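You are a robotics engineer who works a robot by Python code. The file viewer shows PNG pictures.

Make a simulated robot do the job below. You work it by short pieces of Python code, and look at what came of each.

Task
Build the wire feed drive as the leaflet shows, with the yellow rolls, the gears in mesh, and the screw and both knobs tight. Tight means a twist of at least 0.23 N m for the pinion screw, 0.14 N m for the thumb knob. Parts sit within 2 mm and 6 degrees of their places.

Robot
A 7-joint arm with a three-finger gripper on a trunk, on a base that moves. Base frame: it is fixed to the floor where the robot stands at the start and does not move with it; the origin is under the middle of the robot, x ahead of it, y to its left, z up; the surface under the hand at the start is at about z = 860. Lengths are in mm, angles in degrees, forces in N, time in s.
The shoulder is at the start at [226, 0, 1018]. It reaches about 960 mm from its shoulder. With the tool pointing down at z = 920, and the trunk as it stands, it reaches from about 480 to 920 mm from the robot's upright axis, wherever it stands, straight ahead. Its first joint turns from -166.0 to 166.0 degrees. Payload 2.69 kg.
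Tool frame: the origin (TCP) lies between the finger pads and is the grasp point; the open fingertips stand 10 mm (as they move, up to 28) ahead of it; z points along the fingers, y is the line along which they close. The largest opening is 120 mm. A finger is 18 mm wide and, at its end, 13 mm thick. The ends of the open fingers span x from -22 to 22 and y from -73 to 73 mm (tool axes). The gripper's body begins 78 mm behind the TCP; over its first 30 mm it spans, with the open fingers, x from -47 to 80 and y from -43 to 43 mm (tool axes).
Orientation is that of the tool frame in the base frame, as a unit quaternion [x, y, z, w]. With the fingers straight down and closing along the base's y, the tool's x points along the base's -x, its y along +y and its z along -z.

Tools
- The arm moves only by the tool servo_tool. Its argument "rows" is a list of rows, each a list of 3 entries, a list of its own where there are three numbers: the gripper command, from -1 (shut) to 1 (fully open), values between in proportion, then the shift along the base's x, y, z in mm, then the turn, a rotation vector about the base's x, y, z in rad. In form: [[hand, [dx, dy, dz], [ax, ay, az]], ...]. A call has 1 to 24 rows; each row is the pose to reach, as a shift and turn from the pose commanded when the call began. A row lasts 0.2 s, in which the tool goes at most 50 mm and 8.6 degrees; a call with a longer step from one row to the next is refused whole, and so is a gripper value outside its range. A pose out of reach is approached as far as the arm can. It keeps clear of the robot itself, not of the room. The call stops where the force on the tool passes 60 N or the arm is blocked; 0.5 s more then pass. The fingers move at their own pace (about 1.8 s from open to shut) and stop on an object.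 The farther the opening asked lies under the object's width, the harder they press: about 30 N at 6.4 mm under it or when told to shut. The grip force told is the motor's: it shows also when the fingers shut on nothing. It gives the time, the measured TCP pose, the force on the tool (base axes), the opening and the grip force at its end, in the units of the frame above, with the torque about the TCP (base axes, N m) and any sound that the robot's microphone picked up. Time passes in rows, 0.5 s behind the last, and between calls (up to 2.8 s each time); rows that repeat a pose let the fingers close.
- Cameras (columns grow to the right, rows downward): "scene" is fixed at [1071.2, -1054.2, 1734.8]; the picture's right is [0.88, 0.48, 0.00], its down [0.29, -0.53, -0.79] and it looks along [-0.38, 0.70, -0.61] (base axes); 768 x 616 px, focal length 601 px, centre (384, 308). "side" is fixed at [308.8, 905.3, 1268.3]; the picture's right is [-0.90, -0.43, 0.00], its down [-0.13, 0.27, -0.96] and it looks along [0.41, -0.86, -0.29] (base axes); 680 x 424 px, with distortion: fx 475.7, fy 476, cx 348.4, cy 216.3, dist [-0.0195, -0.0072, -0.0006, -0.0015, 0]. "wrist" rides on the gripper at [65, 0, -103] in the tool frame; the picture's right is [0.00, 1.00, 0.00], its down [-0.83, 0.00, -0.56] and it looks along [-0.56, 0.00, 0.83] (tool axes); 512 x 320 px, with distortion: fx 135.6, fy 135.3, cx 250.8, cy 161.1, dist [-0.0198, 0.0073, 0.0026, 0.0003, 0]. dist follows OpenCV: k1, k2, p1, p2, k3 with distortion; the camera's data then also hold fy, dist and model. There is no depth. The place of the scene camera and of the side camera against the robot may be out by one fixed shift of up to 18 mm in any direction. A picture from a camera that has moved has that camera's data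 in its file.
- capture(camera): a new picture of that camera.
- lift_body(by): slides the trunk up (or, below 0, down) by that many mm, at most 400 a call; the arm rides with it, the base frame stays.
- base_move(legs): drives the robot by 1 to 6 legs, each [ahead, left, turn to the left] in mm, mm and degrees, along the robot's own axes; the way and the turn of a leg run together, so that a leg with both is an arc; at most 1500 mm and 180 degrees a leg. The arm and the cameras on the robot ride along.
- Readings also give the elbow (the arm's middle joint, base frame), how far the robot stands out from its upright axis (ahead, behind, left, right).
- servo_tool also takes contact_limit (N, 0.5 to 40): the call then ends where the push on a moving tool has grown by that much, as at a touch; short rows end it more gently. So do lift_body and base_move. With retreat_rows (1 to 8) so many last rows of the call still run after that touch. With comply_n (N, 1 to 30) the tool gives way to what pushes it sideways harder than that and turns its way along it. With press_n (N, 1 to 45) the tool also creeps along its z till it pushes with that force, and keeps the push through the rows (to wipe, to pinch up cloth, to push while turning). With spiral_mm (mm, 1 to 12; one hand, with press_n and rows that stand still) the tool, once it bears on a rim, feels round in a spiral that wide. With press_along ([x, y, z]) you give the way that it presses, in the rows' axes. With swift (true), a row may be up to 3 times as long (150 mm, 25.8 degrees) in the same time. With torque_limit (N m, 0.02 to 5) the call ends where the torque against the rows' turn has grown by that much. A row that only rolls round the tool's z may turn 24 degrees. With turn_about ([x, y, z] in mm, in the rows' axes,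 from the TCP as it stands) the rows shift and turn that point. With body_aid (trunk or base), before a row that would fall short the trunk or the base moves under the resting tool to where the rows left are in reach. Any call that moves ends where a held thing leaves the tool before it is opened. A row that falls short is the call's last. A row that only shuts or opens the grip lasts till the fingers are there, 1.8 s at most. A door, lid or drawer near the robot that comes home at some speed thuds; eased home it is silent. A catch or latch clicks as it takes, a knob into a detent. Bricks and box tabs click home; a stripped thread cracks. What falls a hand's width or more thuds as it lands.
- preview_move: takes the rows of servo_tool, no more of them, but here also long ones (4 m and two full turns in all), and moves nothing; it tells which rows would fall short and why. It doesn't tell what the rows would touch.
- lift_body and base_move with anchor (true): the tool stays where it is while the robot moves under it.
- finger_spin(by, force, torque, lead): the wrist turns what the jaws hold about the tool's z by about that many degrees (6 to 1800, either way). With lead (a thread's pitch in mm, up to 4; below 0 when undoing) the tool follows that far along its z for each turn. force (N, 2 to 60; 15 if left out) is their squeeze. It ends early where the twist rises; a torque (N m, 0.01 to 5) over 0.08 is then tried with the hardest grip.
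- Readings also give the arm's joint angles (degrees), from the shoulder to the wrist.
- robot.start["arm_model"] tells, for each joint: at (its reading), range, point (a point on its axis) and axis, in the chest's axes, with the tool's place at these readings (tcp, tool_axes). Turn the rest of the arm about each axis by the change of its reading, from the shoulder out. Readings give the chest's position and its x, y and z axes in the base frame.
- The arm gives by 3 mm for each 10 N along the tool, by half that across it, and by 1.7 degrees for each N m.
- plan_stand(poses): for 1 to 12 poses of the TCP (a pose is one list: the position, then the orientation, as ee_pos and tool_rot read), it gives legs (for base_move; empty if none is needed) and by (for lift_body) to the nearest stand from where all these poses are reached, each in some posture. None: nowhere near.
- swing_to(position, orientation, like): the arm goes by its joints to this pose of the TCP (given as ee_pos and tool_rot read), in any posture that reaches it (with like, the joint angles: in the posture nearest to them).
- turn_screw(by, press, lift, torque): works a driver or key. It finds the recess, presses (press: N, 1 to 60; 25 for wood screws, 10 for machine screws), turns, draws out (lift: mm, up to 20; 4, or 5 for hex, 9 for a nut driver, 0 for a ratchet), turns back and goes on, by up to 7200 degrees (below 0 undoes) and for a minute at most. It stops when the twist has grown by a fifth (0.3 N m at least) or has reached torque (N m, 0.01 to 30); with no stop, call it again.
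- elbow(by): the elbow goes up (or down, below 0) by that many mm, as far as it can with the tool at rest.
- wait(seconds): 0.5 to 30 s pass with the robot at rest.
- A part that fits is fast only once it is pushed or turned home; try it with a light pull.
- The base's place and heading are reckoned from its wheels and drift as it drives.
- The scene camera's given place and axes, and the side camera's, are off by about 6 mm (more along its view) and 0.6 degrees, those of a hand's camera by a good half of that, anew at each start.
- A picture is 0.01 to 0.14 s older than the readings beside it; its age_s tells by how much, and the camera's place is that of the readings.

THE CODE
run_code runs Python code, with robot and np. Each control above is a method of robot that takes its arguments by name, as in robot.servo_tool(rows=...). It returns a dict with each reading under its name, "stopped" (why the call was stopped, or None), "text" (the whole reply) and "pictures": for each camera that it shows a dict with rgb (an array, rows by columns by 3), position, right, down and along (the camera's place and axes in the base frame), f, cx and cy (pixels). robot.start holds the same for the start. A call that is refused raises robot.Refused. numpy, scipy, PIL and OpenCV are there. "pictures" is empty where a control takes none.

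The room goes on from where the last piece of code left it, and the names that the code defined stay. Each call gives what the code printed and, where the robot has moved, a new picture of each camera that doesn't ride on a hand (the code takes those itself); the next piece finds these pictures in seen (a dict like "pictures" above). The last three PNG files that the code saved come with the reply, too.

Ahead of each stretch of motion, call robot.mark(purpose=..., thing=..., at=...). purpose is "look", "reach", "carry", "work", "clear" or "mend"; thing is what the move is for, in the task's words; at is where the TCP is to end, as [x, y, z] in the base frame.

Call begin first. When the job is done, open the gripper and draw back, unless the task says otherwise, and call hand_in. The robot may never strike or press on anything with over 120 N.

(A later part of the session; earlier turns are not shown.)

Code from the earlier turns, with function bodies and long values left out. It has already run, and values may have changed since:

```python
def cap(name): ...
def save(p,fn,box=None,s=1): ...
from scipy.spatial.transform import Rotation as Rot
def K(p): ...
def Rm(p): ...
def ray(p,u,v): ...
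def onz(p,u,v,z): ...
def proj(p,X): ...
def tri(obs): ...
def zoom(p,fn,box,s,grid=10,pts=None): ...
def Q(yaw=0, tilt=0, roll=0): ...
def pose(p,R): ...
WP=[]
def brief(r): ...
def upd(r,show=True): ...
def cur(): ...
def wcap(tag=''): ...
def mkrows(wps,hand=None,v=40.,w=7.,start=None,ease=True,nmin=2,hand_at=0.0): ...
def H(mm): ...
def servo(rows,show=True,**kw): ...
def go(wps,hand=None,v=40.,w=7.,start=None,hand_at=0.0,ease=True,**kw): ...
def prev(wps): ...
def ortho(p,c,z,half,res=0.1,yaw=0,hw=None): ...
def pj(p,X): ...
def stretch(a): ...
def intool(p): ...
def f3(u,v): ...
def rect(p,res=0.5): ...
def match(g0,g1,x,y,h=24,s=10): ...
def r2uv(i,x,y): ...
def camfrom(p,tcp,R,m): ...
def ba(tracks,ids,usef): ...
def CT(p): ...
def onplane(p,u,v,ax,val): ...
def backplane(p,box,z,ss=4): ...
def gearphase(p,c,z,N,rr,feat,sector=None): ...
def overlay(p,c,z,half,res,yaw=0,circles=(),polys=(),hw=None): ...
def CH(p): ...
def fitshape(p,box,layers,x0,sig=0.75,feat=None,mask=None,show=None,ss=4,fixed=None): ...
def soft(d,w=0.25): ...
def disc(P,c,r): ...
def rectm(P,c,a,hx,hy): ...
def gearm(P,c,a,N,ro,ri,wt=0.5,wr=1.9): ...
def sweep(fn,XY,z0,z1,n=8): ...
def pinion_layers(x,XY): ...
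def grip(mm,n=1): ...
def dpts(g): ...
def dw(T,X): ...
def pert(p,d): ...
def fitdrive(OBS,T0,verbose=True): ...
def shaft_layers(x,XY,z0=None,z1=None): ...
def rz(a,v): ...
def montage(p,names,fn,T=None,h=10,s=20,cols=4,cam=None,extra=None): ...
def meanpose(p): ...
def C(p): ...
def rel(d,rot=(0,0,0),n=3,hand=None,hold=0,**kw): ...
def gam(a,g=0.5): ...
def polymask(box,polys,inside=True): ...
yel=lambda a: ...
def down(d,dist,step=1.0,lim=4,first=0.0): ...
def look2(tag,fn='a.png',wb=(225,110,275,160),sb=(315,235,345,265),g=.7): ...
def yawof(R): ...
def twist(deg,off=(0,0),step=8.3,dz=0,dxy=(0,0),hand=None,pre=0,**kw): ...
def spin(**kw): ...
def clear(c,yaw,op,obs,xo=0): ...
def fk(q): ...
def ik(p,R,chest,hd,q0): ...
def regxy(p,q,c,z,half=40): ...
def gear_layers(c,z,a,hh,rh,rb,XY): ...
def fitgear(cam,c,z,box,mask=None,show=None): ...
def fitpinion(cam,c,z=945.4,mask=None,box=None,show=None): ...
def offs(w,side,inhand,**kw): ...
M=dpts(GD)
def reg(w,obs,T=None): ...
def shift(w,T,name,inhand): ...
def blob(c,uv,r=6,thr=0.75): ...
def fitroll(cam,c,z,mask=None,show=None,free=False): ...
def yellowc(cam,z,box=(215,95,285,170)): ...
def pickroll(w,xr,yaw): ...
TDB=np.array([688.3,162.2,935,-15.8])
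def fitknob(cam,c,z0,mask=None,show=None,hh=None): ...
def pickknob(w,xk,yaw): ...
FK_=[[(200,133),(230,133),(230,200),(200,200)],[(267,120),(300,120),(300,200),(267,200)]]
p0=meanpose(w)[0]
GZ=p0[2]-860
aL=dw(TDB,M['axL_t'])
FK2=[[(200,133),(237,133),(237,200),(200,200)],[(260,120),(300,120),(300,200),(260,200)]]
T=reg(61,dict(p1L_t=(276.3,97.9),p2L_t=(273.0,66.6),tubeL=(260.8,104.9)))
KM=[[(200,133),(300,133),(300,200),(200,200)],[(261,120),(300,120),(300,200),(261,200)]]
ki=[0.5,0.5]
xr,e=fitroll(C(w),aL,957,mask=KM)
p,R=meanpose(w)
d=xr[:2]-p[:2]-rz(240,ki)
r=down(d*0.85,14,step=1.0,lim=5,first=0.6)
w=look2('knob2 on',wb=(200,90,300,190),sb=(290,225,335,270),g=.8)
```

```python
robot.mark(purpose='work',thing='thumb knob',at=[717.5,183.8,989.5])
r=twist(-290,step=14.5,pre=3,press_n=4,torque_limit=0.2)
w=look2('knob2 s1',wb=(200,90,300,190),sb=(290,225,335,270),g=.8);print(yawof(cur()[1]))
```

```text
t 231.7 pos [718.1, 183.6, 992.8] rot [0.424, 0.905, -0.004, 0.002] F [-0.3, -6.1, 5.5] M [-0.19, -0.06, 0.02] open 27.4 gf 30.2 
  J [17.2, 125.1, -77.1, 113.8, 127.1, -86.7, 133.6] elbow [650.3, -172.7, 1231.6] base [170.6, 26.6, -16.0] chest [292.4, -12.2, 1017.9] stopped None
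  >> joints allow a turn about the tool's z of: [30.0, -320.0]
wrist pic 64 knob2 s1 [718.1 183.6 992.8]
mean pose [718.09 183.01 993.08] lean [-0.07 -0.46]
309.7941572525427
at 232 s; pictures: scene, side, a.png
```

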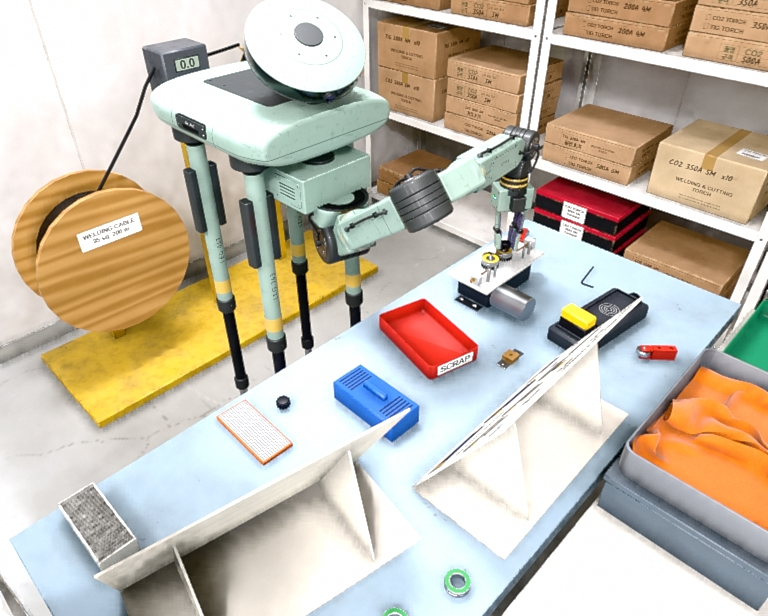

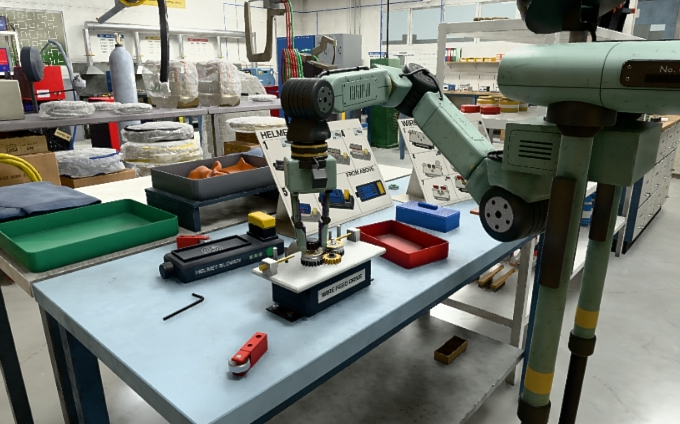

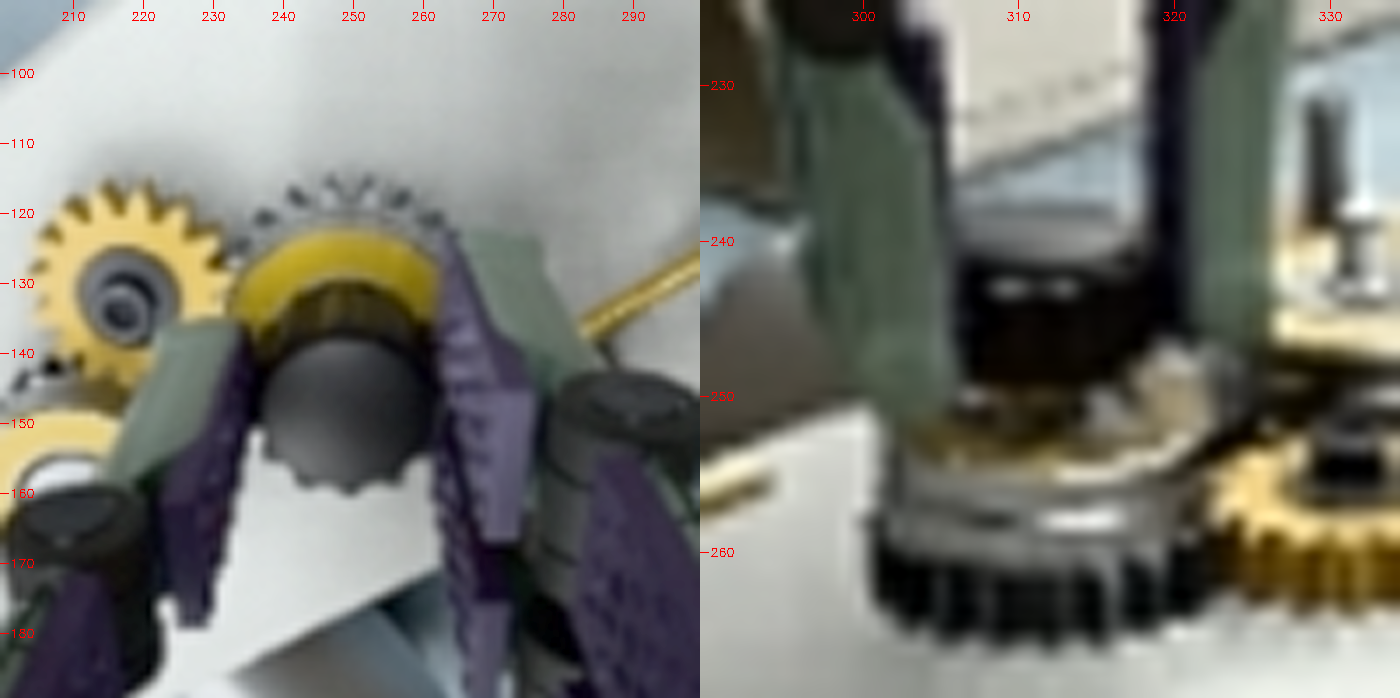

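```python
def back(deg,d=(0,0,0),op=35,close=24.5):
    n=int(np.ceil(deg/23.5));d=[float(v) for v in d]
    servo([[H(op),d,[0,0,0]]]*2,show=False)
    return servo([[H(op),[0,0,0],[0,0,float(np.radians(deg*(i+1)/n))]] for i in range(n)]+[[H(close),[0,0,0],[0,0,float(np.radians(deg))]]]*2)
r=back(300,(0,-0.6,1.6))
r=twist(-300,step=20,dz=0,torque_limit=0.12)
w=look2('knob2 s2',wb=(200,90,300,190),sb=(290,225,335,270),g=.8);print(yawof(cur()[1]))
```

```text
>> joints allow a turn about the tool's z of: [30.0, -320.0]
t 236.9 pos [719.5, 185.4, 994.4] rot [0.819, 0.574, 0.001, 0.001] F [3.2, -0.9, -0.1] M [0.04, 0.0, 0.07] open 27.5 gf 11.3 
  J [9.4, 104.0, -65.5, 114.0, 113.4, -105.7, -155.3] elbow [715.7, -157.7, 1116.3] base [170.7, 26.6, -16.0] chest [292.9, -11.8, 1017.5] stopped None
  >> mean force: [3.1, -0.46, 0.41] | joints allow a turn about the tool's z of: [330.0, -20.0]
t 240.4 pos [718.1, 183.7, 992.5] rot [0.423, 0.906, -0.003, -0.001] F [-0.9, -2.6, -0.4] M [-0.1, 0.04, 0.05] open 27.3 gf 11.3 
  J [12.7, 111.5, -70.0, 114.0, 118.2, -98.4, 141.2] elbow [693.6, -167.2, 1162.6] base [170.7, 26.6, -16.0] chest [292.8, -11.9, 1017.9] stopped None
  >> joints allow a turn about the tool's z of: [30.0, -320.0]
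wrist pic 65 knob2 s2 [718.1 183.7 992.5]
mean pose [718.39 183.61 992.31] lean [-0.2 -0.3]
309.9455731307431
at 240 s; pictures: scene, side, a.png
```

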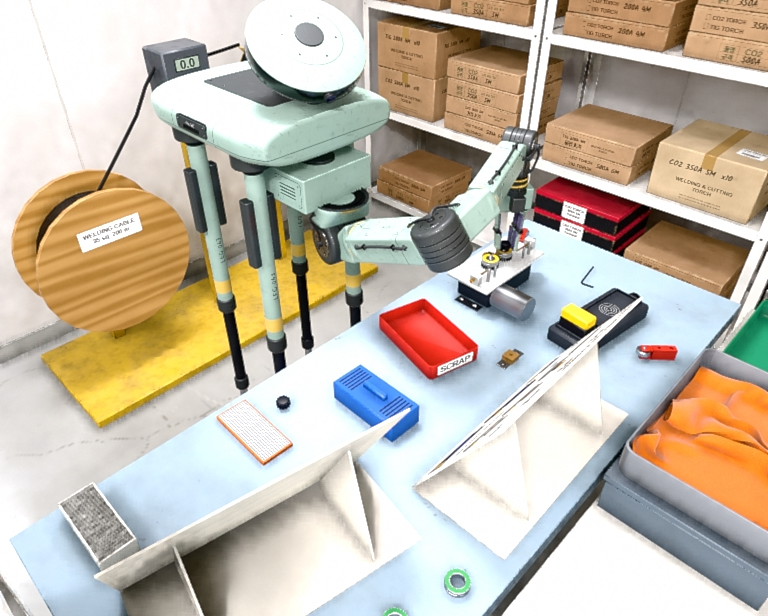

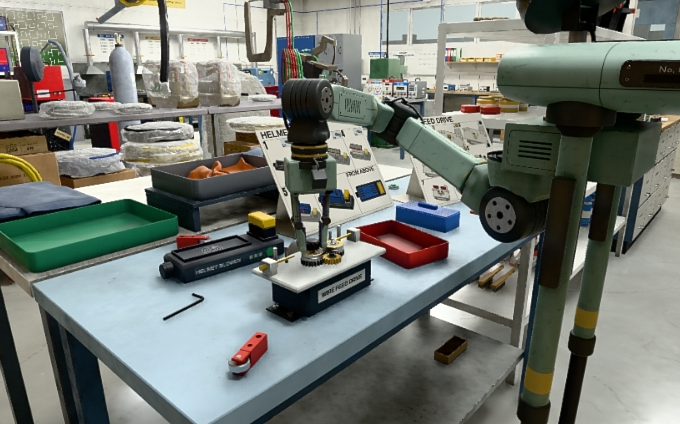

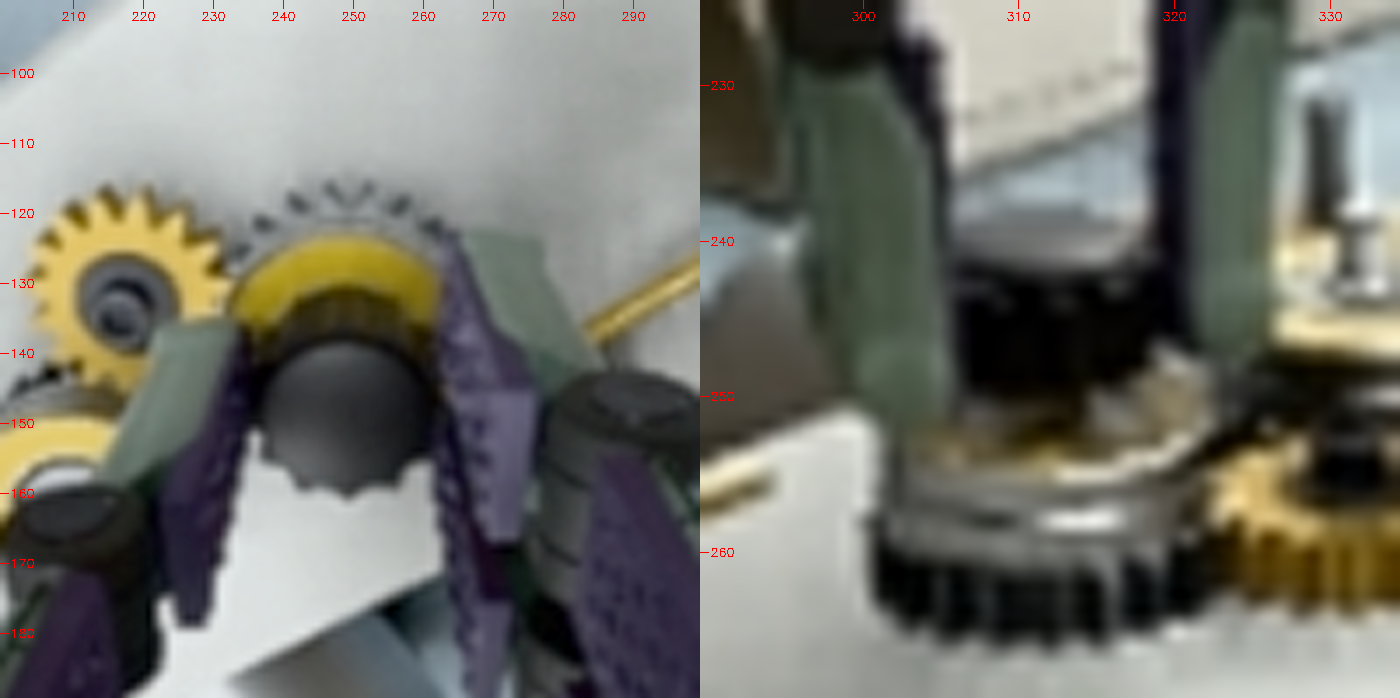

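```python
for k in range(3):
    r=back(300,(0,0,-0.8))
    r=twist(-300,step=20 if k<2 else 13,torque_limit=0.12)
    if r['stopped']: break
w=look2('knob2 s5',wb=(200,90,300,190),sb=(290,225,335,270),g=.8);print(k,yawof(cur()[1]))
```

```text
>> joints allow a turn about the tool's z of: [30.0, -320.0]
t 244.8 pos [718.5, 183.3, 992.9] rot [0.818, 0.576, -0.001, -0.001] F [0.0, -0.4, 0.0] M [0.02, 0.0, 0.01] open 27.1 gf 10.3 
  J [9.8, 104.1, -65.5, 114.0, 113.7, -105.6, -155.6] elbow [716.7, -162.5, 1116.5] base [170.6, 26.6, -16.0] chest [294.0, -11.8, 1017.0] stopped None
  >> mean force: [-0.36, -0.01, -0.34] | joints allow a turn about the tool's z of: [330.0, -20.0]
t 248.3 pos [717.9, 181.9, 993.4] rot [0.426, 0.905, -0.003, -0.002] F [0.0, -4.3, -0.3] M [-0.14, -0.03, 0.03] open 27.1 gf 10.4 
  J [13.0, 111.8, -70.3, 113.9, 118.4, -98.0, 141.1] elbow [695.7, -170.7, 1163.0] base [170.6, 26.5, -16.0] chest [292.0, -12.0, 1018.5] stopped None
  >> joints allow a turn about the tool's z of: [30.0, -320.0]
  >> joints allow a turn about the tool's z of: [30.0, -320.0]
t 253.1 pos [719.1, 184.0, 991.6] rot [0.818, 0.575, -0.002, 0.0] F [1.1, -0.3, -0.5] M [0.02, 0.02, 0.02] open 27.3 gf 11.5 
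  J [9.8, 104.2, -66.0, 114.1, 113.6, -105.1, -155.6] elbow [715.2, -162.5, 1117.6] base [170.6, 26.6, -16.0] chest [292.1, -11.7, 1018.5] stopped None
  >> mean force: [0.21, 0.02, 0.62] | joints allow a turn about the tool's z of: [330.0, -20.0]
t 256.6 pos [717.9, 184.0, 990.4] rot [0.423, 0.906, -0.001, -0.002] F [-0.8, 1.8, 0.0] M [0.06, 0.06, 0.01] open 27.3 gf 11.7 
  J [13.1, 111.6, -70.3, 114.2, 118.4, -97.8, 141.0] elbow [692.4, -170.1, 1163.0] base [170.6, 26.6, -16.0] chest [292.6, -11.7, 1017.6] stopped None
  >> joints allow a turn about the tool's z of: [30.0, -320.0]
  >> joints allow a turn about the tool's z of: [30.0, -320.0]
t 261.2 pos [716.9, 181.6, 991.2] rot [0.819, 0.574, -0.002, 0.001] F [1.5, -2.6, 0.5] M [-0.01, -0.03, -0.03] open 27.4 gf 10.8 
  J [10.0, 104.5, -66.1, 114.3, 113.8, -104.8, -155.6] elbow [713.8, -162.6, 1119.0] base [170.7, 26.5, -16.0] chest [292.5, -12.2, 1017.5] stopped None
  >> mean force: [1.35, -2.37, 0.22] | joints allow a turn about the tool's z of: [330.0, -20.0]
t 265.7 pos [718.7, 183.2, 991.6] rot [-0.135, 0.991, -0.004, 0.001] F [-0.6, -2.2, 0.0] M [-0.03, 0.01, -0.06] open 27.0 gf 10.3 
  J [13.0, 112.1, -70.6, 114.3, 118.1, -97.7, 75.4] elbow [692.6, -169.8, 1164.2] base [170.6, 26.6, -16.0] chest [292.5, -12.1, 1018.0] stopped stopped in row 21: the torque grew by the amount asked; the commanded pose is now the measured one
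  >> joints allow a turn about the tool's z of: [100.0, -250.0] | stopped in row 21: the torque grew by the amount asked; the commanded pose is now the measured one
wrist pic 66 knob2 s5 [718.7 183.2 991.6]
mean pose [718.74 183.16 991.32] lean [ 0.15 -0.44]
2 15.5150632788309
at 266 s; pictures: scene, side, a.png
```

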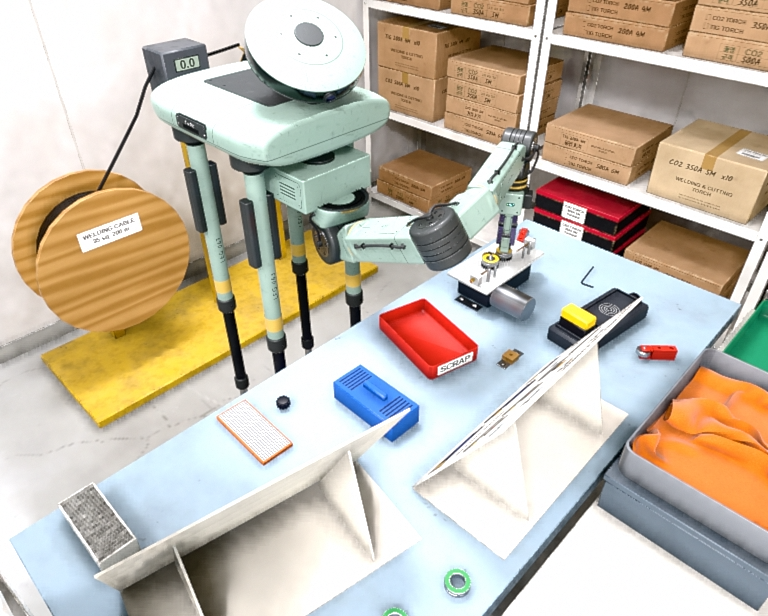

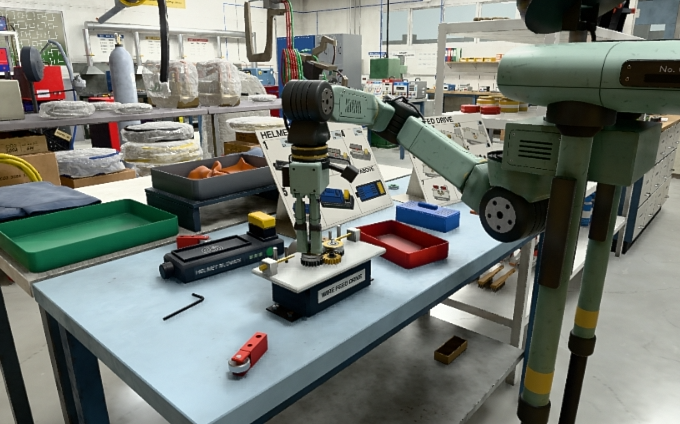

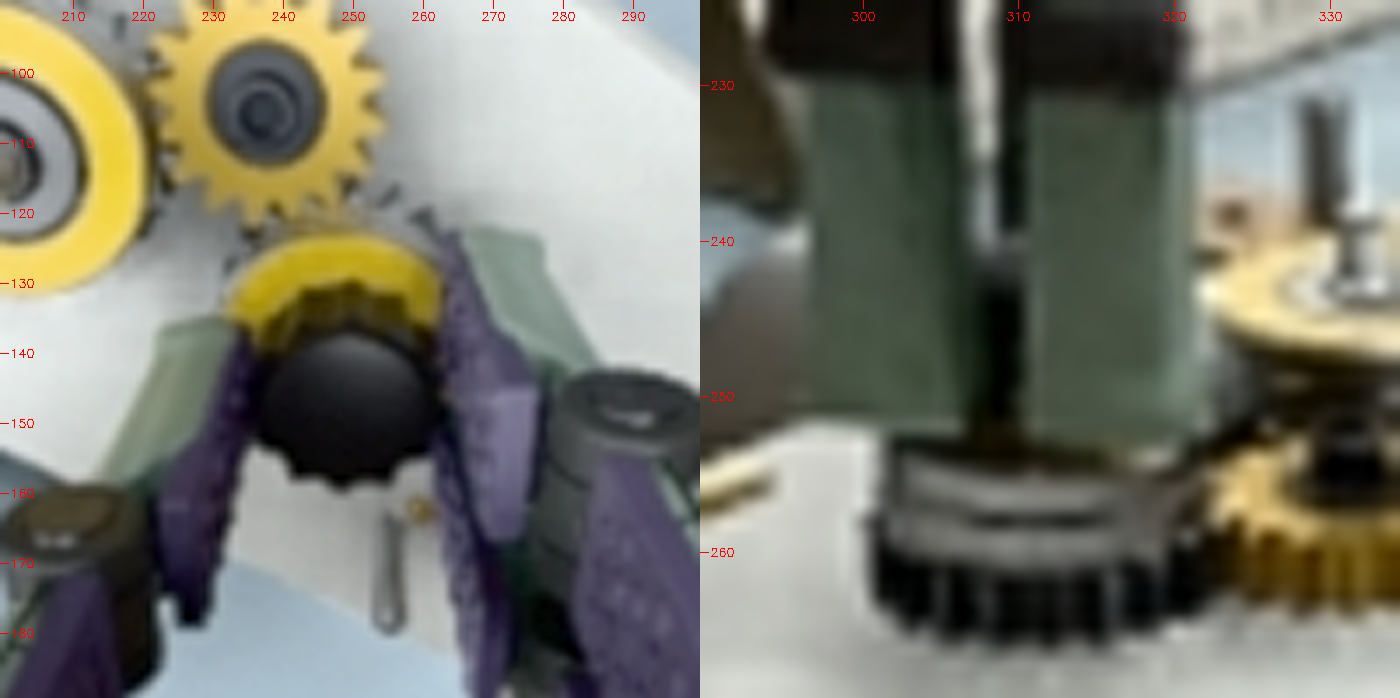

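```python
r=grip(18)
r=twist(-36,step=1.5,torque_limit=0.25);print(yawof(cur()[1]))
```

```text
t 266.2 pos [718.7, 183.2, 991.6] rot [-0.134, 0.991, -0.004, 0.0] F [-2.8, -0.5, 0.6] M [-0.03, 0.07, -0.08] open 27.0 gf 28.5 
  J [13.0, 112.1, -70.7, 114.2, 118.1, -97.8, 75.4] elbow [692.6, -169.8, 1164.2] base [170.6, 26.6, -16.0] chest [292.3, -12.1, 1018.0] stopped None
  >> mean force: [-2.43, -1.62, -0.15] | joints allow a turn about the tool's z of: [100.0, -250.0]
t 268.7 pos [718.6, 183.1, 991.5] rot [-0.086, 0.996, -0.004, 0.001] F [-0.9, 0.9, 0.0] M [-0.01, -0.02, -0.03] open 27.0 gf 28.0 
  J [13.4, 112.8, -71.0, 114.3, 118.6, -97.0, 80.6] elbow [692.0, -172.3, 1168.8] base [170.7, 26.6, -16.0] chest [292.5, -12.0, 1018.0] stopped stopped in row 5: the torque grew by the amount asked; the commanded pose is now the measured one
  >> joints allow a turn about the tool's z of: [90.0, -260.0] | stopped in row 5: the torque grew by the amount asked; the commanded pose is now the measured one
9.870276291296152
at 269 s; pictures: scene, side
```

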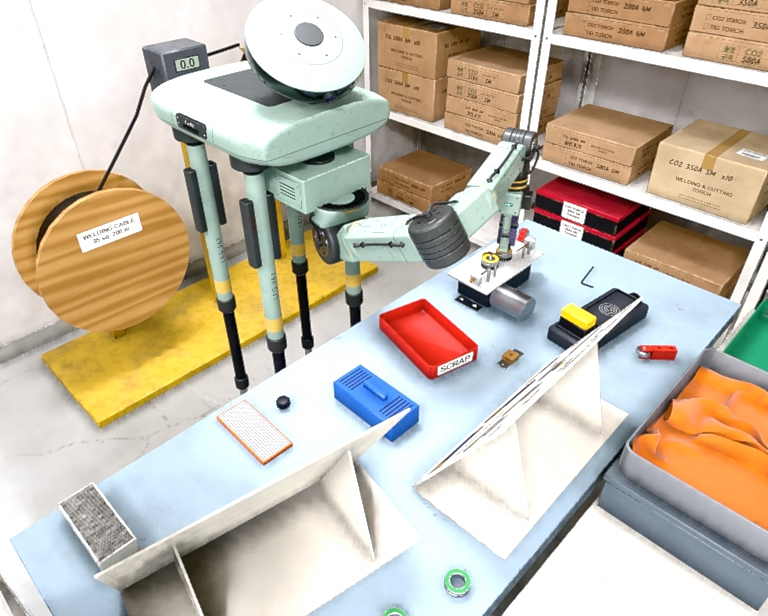

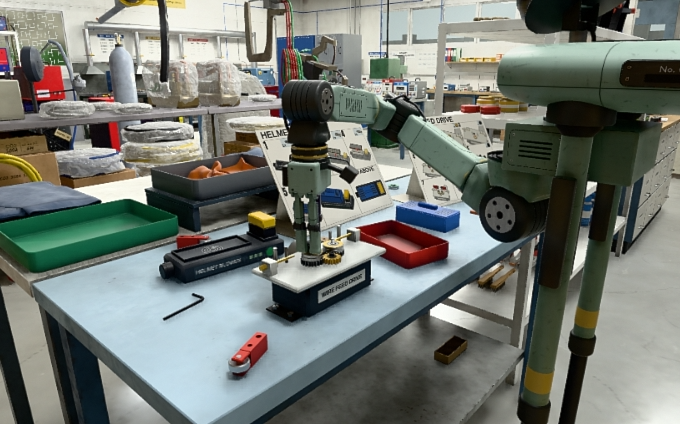

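```python
r=rel([0,0,0],(0,0,-2),n=2)
print(yawof(cur()[1]))
```

```text
t 269.3 pos [718.6, 183.1, 991.5] rot [-0.077, 0.997, -0.004, 0.0] F [-0.2, -0.4, 0.5] M [-0.03, 0.02, 0.23] open 27.0 gf 28.0 
  J [13.4, 112.9, -71.1, 114.3, 118.7, -96.8, 81.7] elbow [688.8, -171.0, 1168.9] base [170.7, 26.6, -16.0] chest [292.5, -12.1, 1018.0] stopped None
  >> joints allow a turn about the tool's z of: [90.0, -260.0]
8.832426117417478
at 269 s; pictures: scene, side
```

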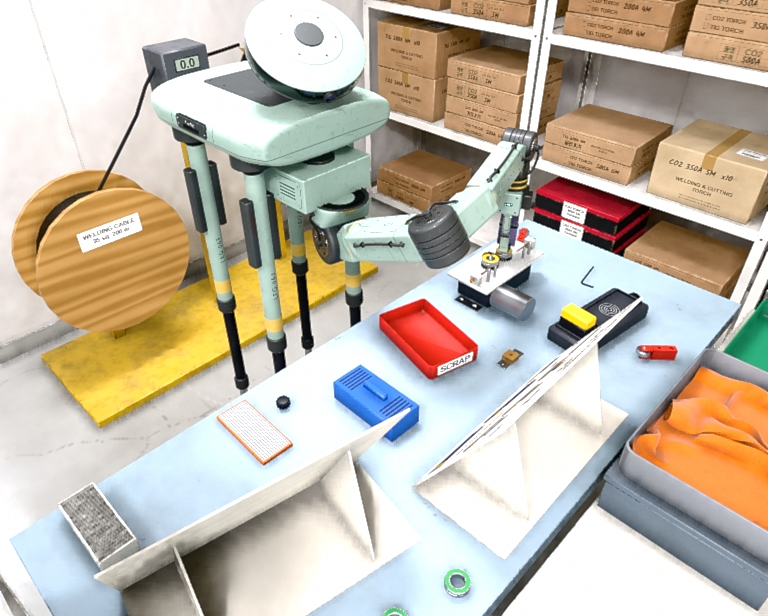

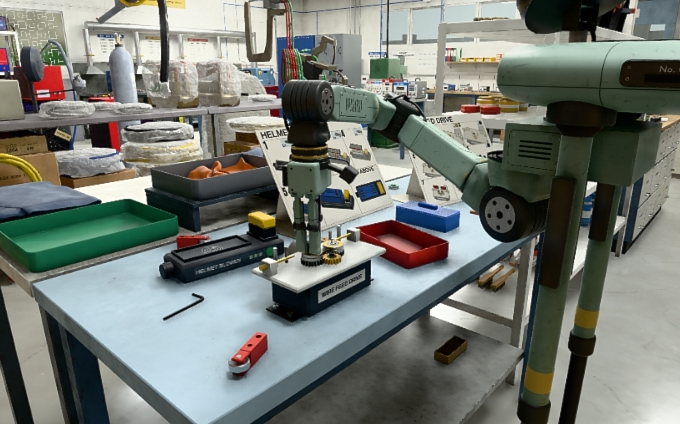

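```python
robot.mark(purpose='clear',thing='thumb knob',at=[718,183,1020])
r=grip(38)
p0,R0=cur()
r=go([([p0[0],p0[1],1018],Q(9))],v=20,start=(p0,Rot.from_euler('z',-1,degrees=True)*R0),ease=False)
w=look2('knob2 done',fn='b.png',wb=(190,70,290,170),sb=(295,228,345,278),g=.8)
robot.mark(purpose='reach',thing='thumb knob',at=[488,-435,935])
r=go([([715,100,1026],Q(15)),([660,-200,1010],Q(40)),([505,-418,975],Q(58)),([488,-435,935],Q(60))],hand=H(40),v=45)
w=wcap('knob1 pre');save(w,'a.png',s=3)
def darkc(cam,z,box=(232,105,266,150)):
    a=cam['rgb'][box[1]:box[3],box[0]:box[2]].astype(float).mean(2);v,u=np.nonzero(a<np.percentile(a,25));return onz(cam,u.mean()+box[0],v.mean()+box[1],z)
xk,e=fitknob(C(w),darkc(C(w),868),860,hh=15,show='c.png');print(xk,e)
```

```text
t 269.8 pos [718.6, 182.4, 992.1] rot [-0.071, 0.997, -0.004, 0.0] F [-0.1, 0.2, -0.1] M [0.01, -0.01, 0.0] open 38.0 gf 0.1 
  J [13.6, 113.0, -71.0, 114.2, 118.8, -96.9, 82.0] elbow [692.8, -172.1, 1169.5] base [170.6, 26.6, -16.0] chest [292.5, -12.1, 1018.0] stopped None
  >> mean force: [0.08, 0.36, -0.41] | joints allow a turn about the tool's z of: [90.0, -260.0]
t 270.7 pos [718.9, 183.0, 1016.5] rot [-0.085, 0.996, 0.002, -0.002] F [0.1, 0.6, -0.8] M [-0.01, 0.02, 0.02] open 38.0 gf 0.0 
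  J [13.3, 113.9, -68.3, 111.7, 120.8, -99.4, 80.1] elbow [687.4, -170.2, 1172.7] base [170.6, 26.6, -16.0] chest [292.5, -12.0, 1017.9] stopped None
  >> joints allow a turn about the tool's z of: [90.0, -260.0]
wrist pic 67 knob2 done [ 718.9  183.  1016.5]
mean pose [ 718.47  183.25 1016.73] lean [-0.23  0.13]
t 274.7 pos [488.3, -433.4, 935.9] rot [-0.508, 0.861, 0.003, 0.0] F [-0.5, -0.3, 0.2] M [0.01, -0.04, -0.02] open 41.4 gf 0.2 
  J [119.5, 99.1, -71.4, 117.2, 107.2, -102.2, -76.1] elbow [159.2, -310.9, 1087.0] base [170.6, 26.6, -16.0] chest [292.7, -11.5, 1018.7] stopped None
  >> joints allow a turn about the tool's z of: [0.0, -100.0]
wrist pic 68 knob1 pre [ 488.3 -433.4  935.9]
[ 486.97 -433.4     3.27   16.24   12.59] 11.960318053714937
at 275 s; pictures: scene, side, b.png, a.png, c.png
```

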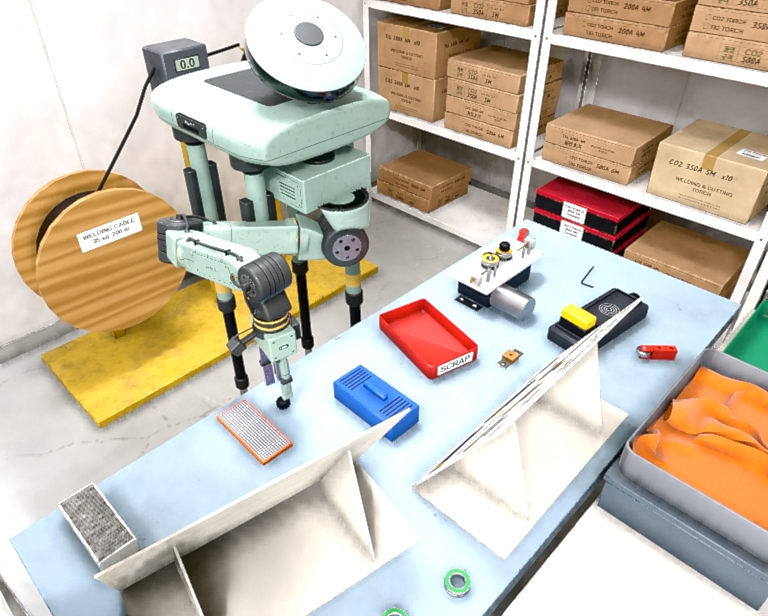

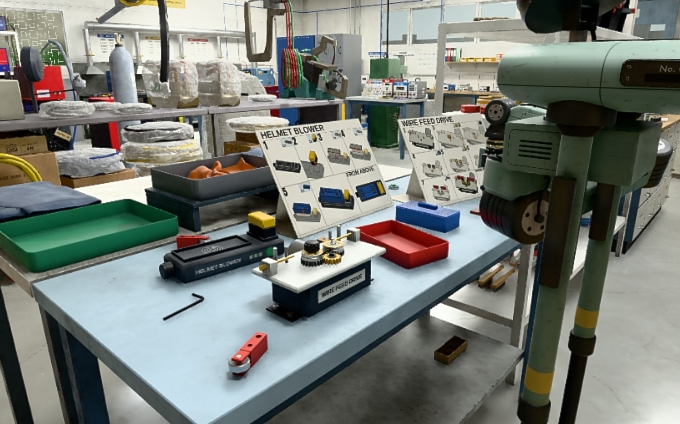

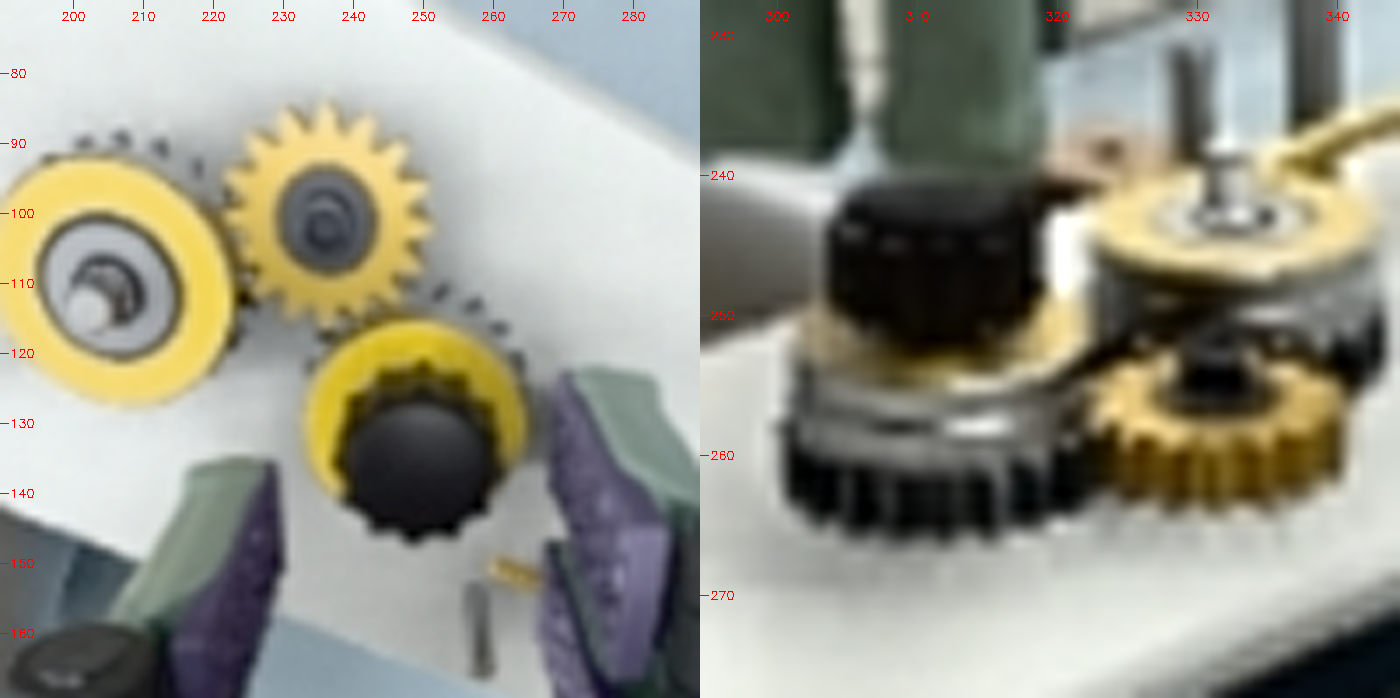

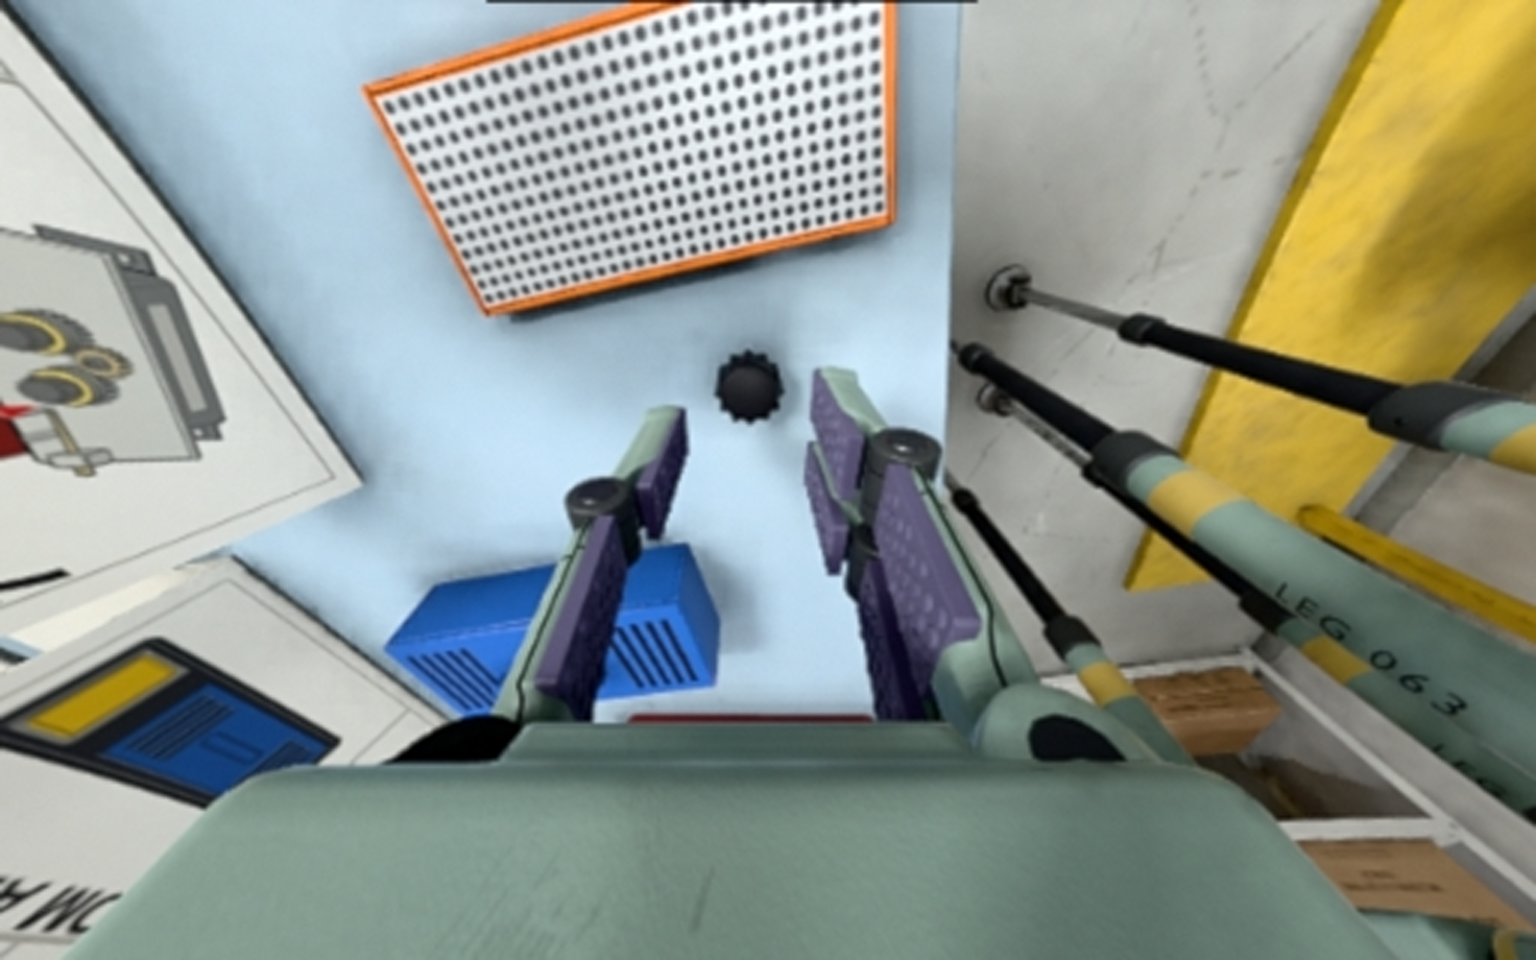

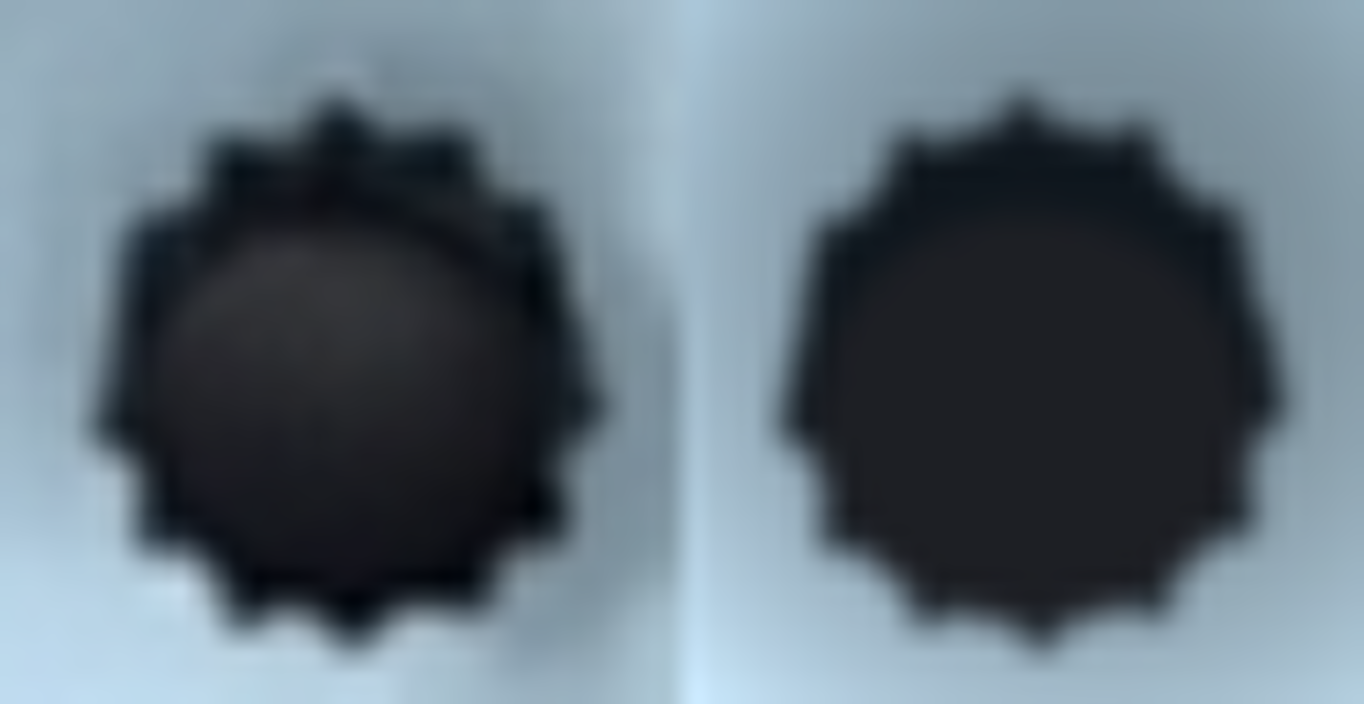

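```python
robot.mark(purpose='reach',thing='thumb knob',at=[xk[0],xk[1],892])
r=go([([xk[0],xk[1],912],Q(63)),([xk[0],xk[1],893],Q(63))],v=12,start=meanpose(WP[68]))
w=wcap('knob1 down');p,R=meanpose(w);x,e=fitknob(C(w),xk,860,mask=FK_,hh=15);d=np.r_[(x[:2]-p[:2])*.8,892.2-p[2]];print(x,e,p,d)
assert np.abs(d).max()<4
d=[float(v) for v in d]
r=servo([[H(34),d,[0,0,0]],[H(18),d,[0,0,0]],[H(18),d,[0,0,0]]])
w=wcap('knob1 held');p0=meanpose(w)[0];print(p0);assert 24<r['opening']<30 and r['grasp_force']>15
GZ=p0[2]-860;ki=fitknob(CH(w),[0,0],-GZ,mask=FK2,hh=15,show='c.png')[0];print('in hand',ki,GZ)
aR=dw(TDB,M['axR_t'])+[0.3,0.6,0]
robot.mark(purpose='carry',thing='thumb knob',at=[aR[0],aR[1],1008])
r=go([([p0[0]+3,p0[1]+3,935],Q(68)),([620,-300,1005],Q(125)),([700,-80,1026],Q(185)),([aR[0],aR[1]-22,1023],Q(229)),([aR[0],aR[1],1008],Q(236))],v=44,w=8.3,start=meanpose(w))
w=look2('knob1 over',wb=(200,70,300,170),sb=(305,218,350,263),g=.8)
xr,e=fitroll(C(w),aR,957,mask=KM,show='b.png');p,R=meanpose(w);print(xr,e,p,yawof(R))
```

```text
t 276.1 pos [487.5, -435.0, 889.9] rot [-0.52, 0.854, -0.002, -0.001] F [0.0, 0.7, -1.0] M [0.0, -0.01, 0.0] open 41.4 gf 0.1 
  J [119.5, 92.0, -74.0, 120.1, 99.7, -102.7, -76.7] elbow [155.4, -313.5, 1041.0] base [170.6, 26.6, -16.0] chest [292.7, -11.6, 1018.4] stopped None
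  >> joints allow a turn about the tool's z of: [10.0, -90.0]
wrist pic 69 knob1 down [ 487.5 -435.   889.9]
[ 487.3  -433.75    3.18   14.     12.68] 21.34246409500508 [ 487.71 -435.07  889.7 ] [-0.33  1.06  2.5 ]
t 277.2 pos [488.2, -433.5, 892.9] rot [-0.519, 0.855, -0.001, 0.0] F [-0.7, -0.5, -0.3] M [-0.01, -0.02, -0.02] open 27.5 gf 24.3 
  J [119.5, 92.1, -73.7, 120.1, 100.0, -102.9, -76.6] elbow [157.0, -314.6, 1042.9] base [170.6, 26.6, -16.0] chest [292.7, -11.6, 1018.4] stopped None
  >> mean force: [0.01, 0.0, 0.33] | joints allow a turn about the tool's z of: [10.0, -90.0]
wrist pic 70 knob1 held [ 488.2 -433.5  892.9]
[ 487.55 -434.2   892.54]
in hand [ 1.01  0.61  0.03 14.   12.72] 32.54080290716968
t 282.5 pos [700.5, 130.7, 1009.2] rot [0.882, 0.471, 0.0, 0.0] F [-0.4, -0.2, -0.2] M [0.0, -0.03, 0.0] open 27.5 gf 23.8 
  J [23.5, 113.0, -64.5, 119.8, 122.8, -98.5, -147.9] elbow [660.5, -222.9, 1171.4] base [170.6, 26.6, -16.0] chest [292.5, -12.0, 1016.7] stopped None
  >> joints allow a turn about the tool's z of: [320.0, -30.0]
wrist pic 71 knob1 over [ 700.5  130.7 1009.2]
mean pose [ 700.25  130.07 1009.51] lean [0.04 0.06]
[701.64 129.64  19.25  11.63] 8.784998660882726 [ 700.25  130.07 1009.51] 236.2981240948857
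at 282 s; pictures: scene, side, c.png, a.png, b.png
```

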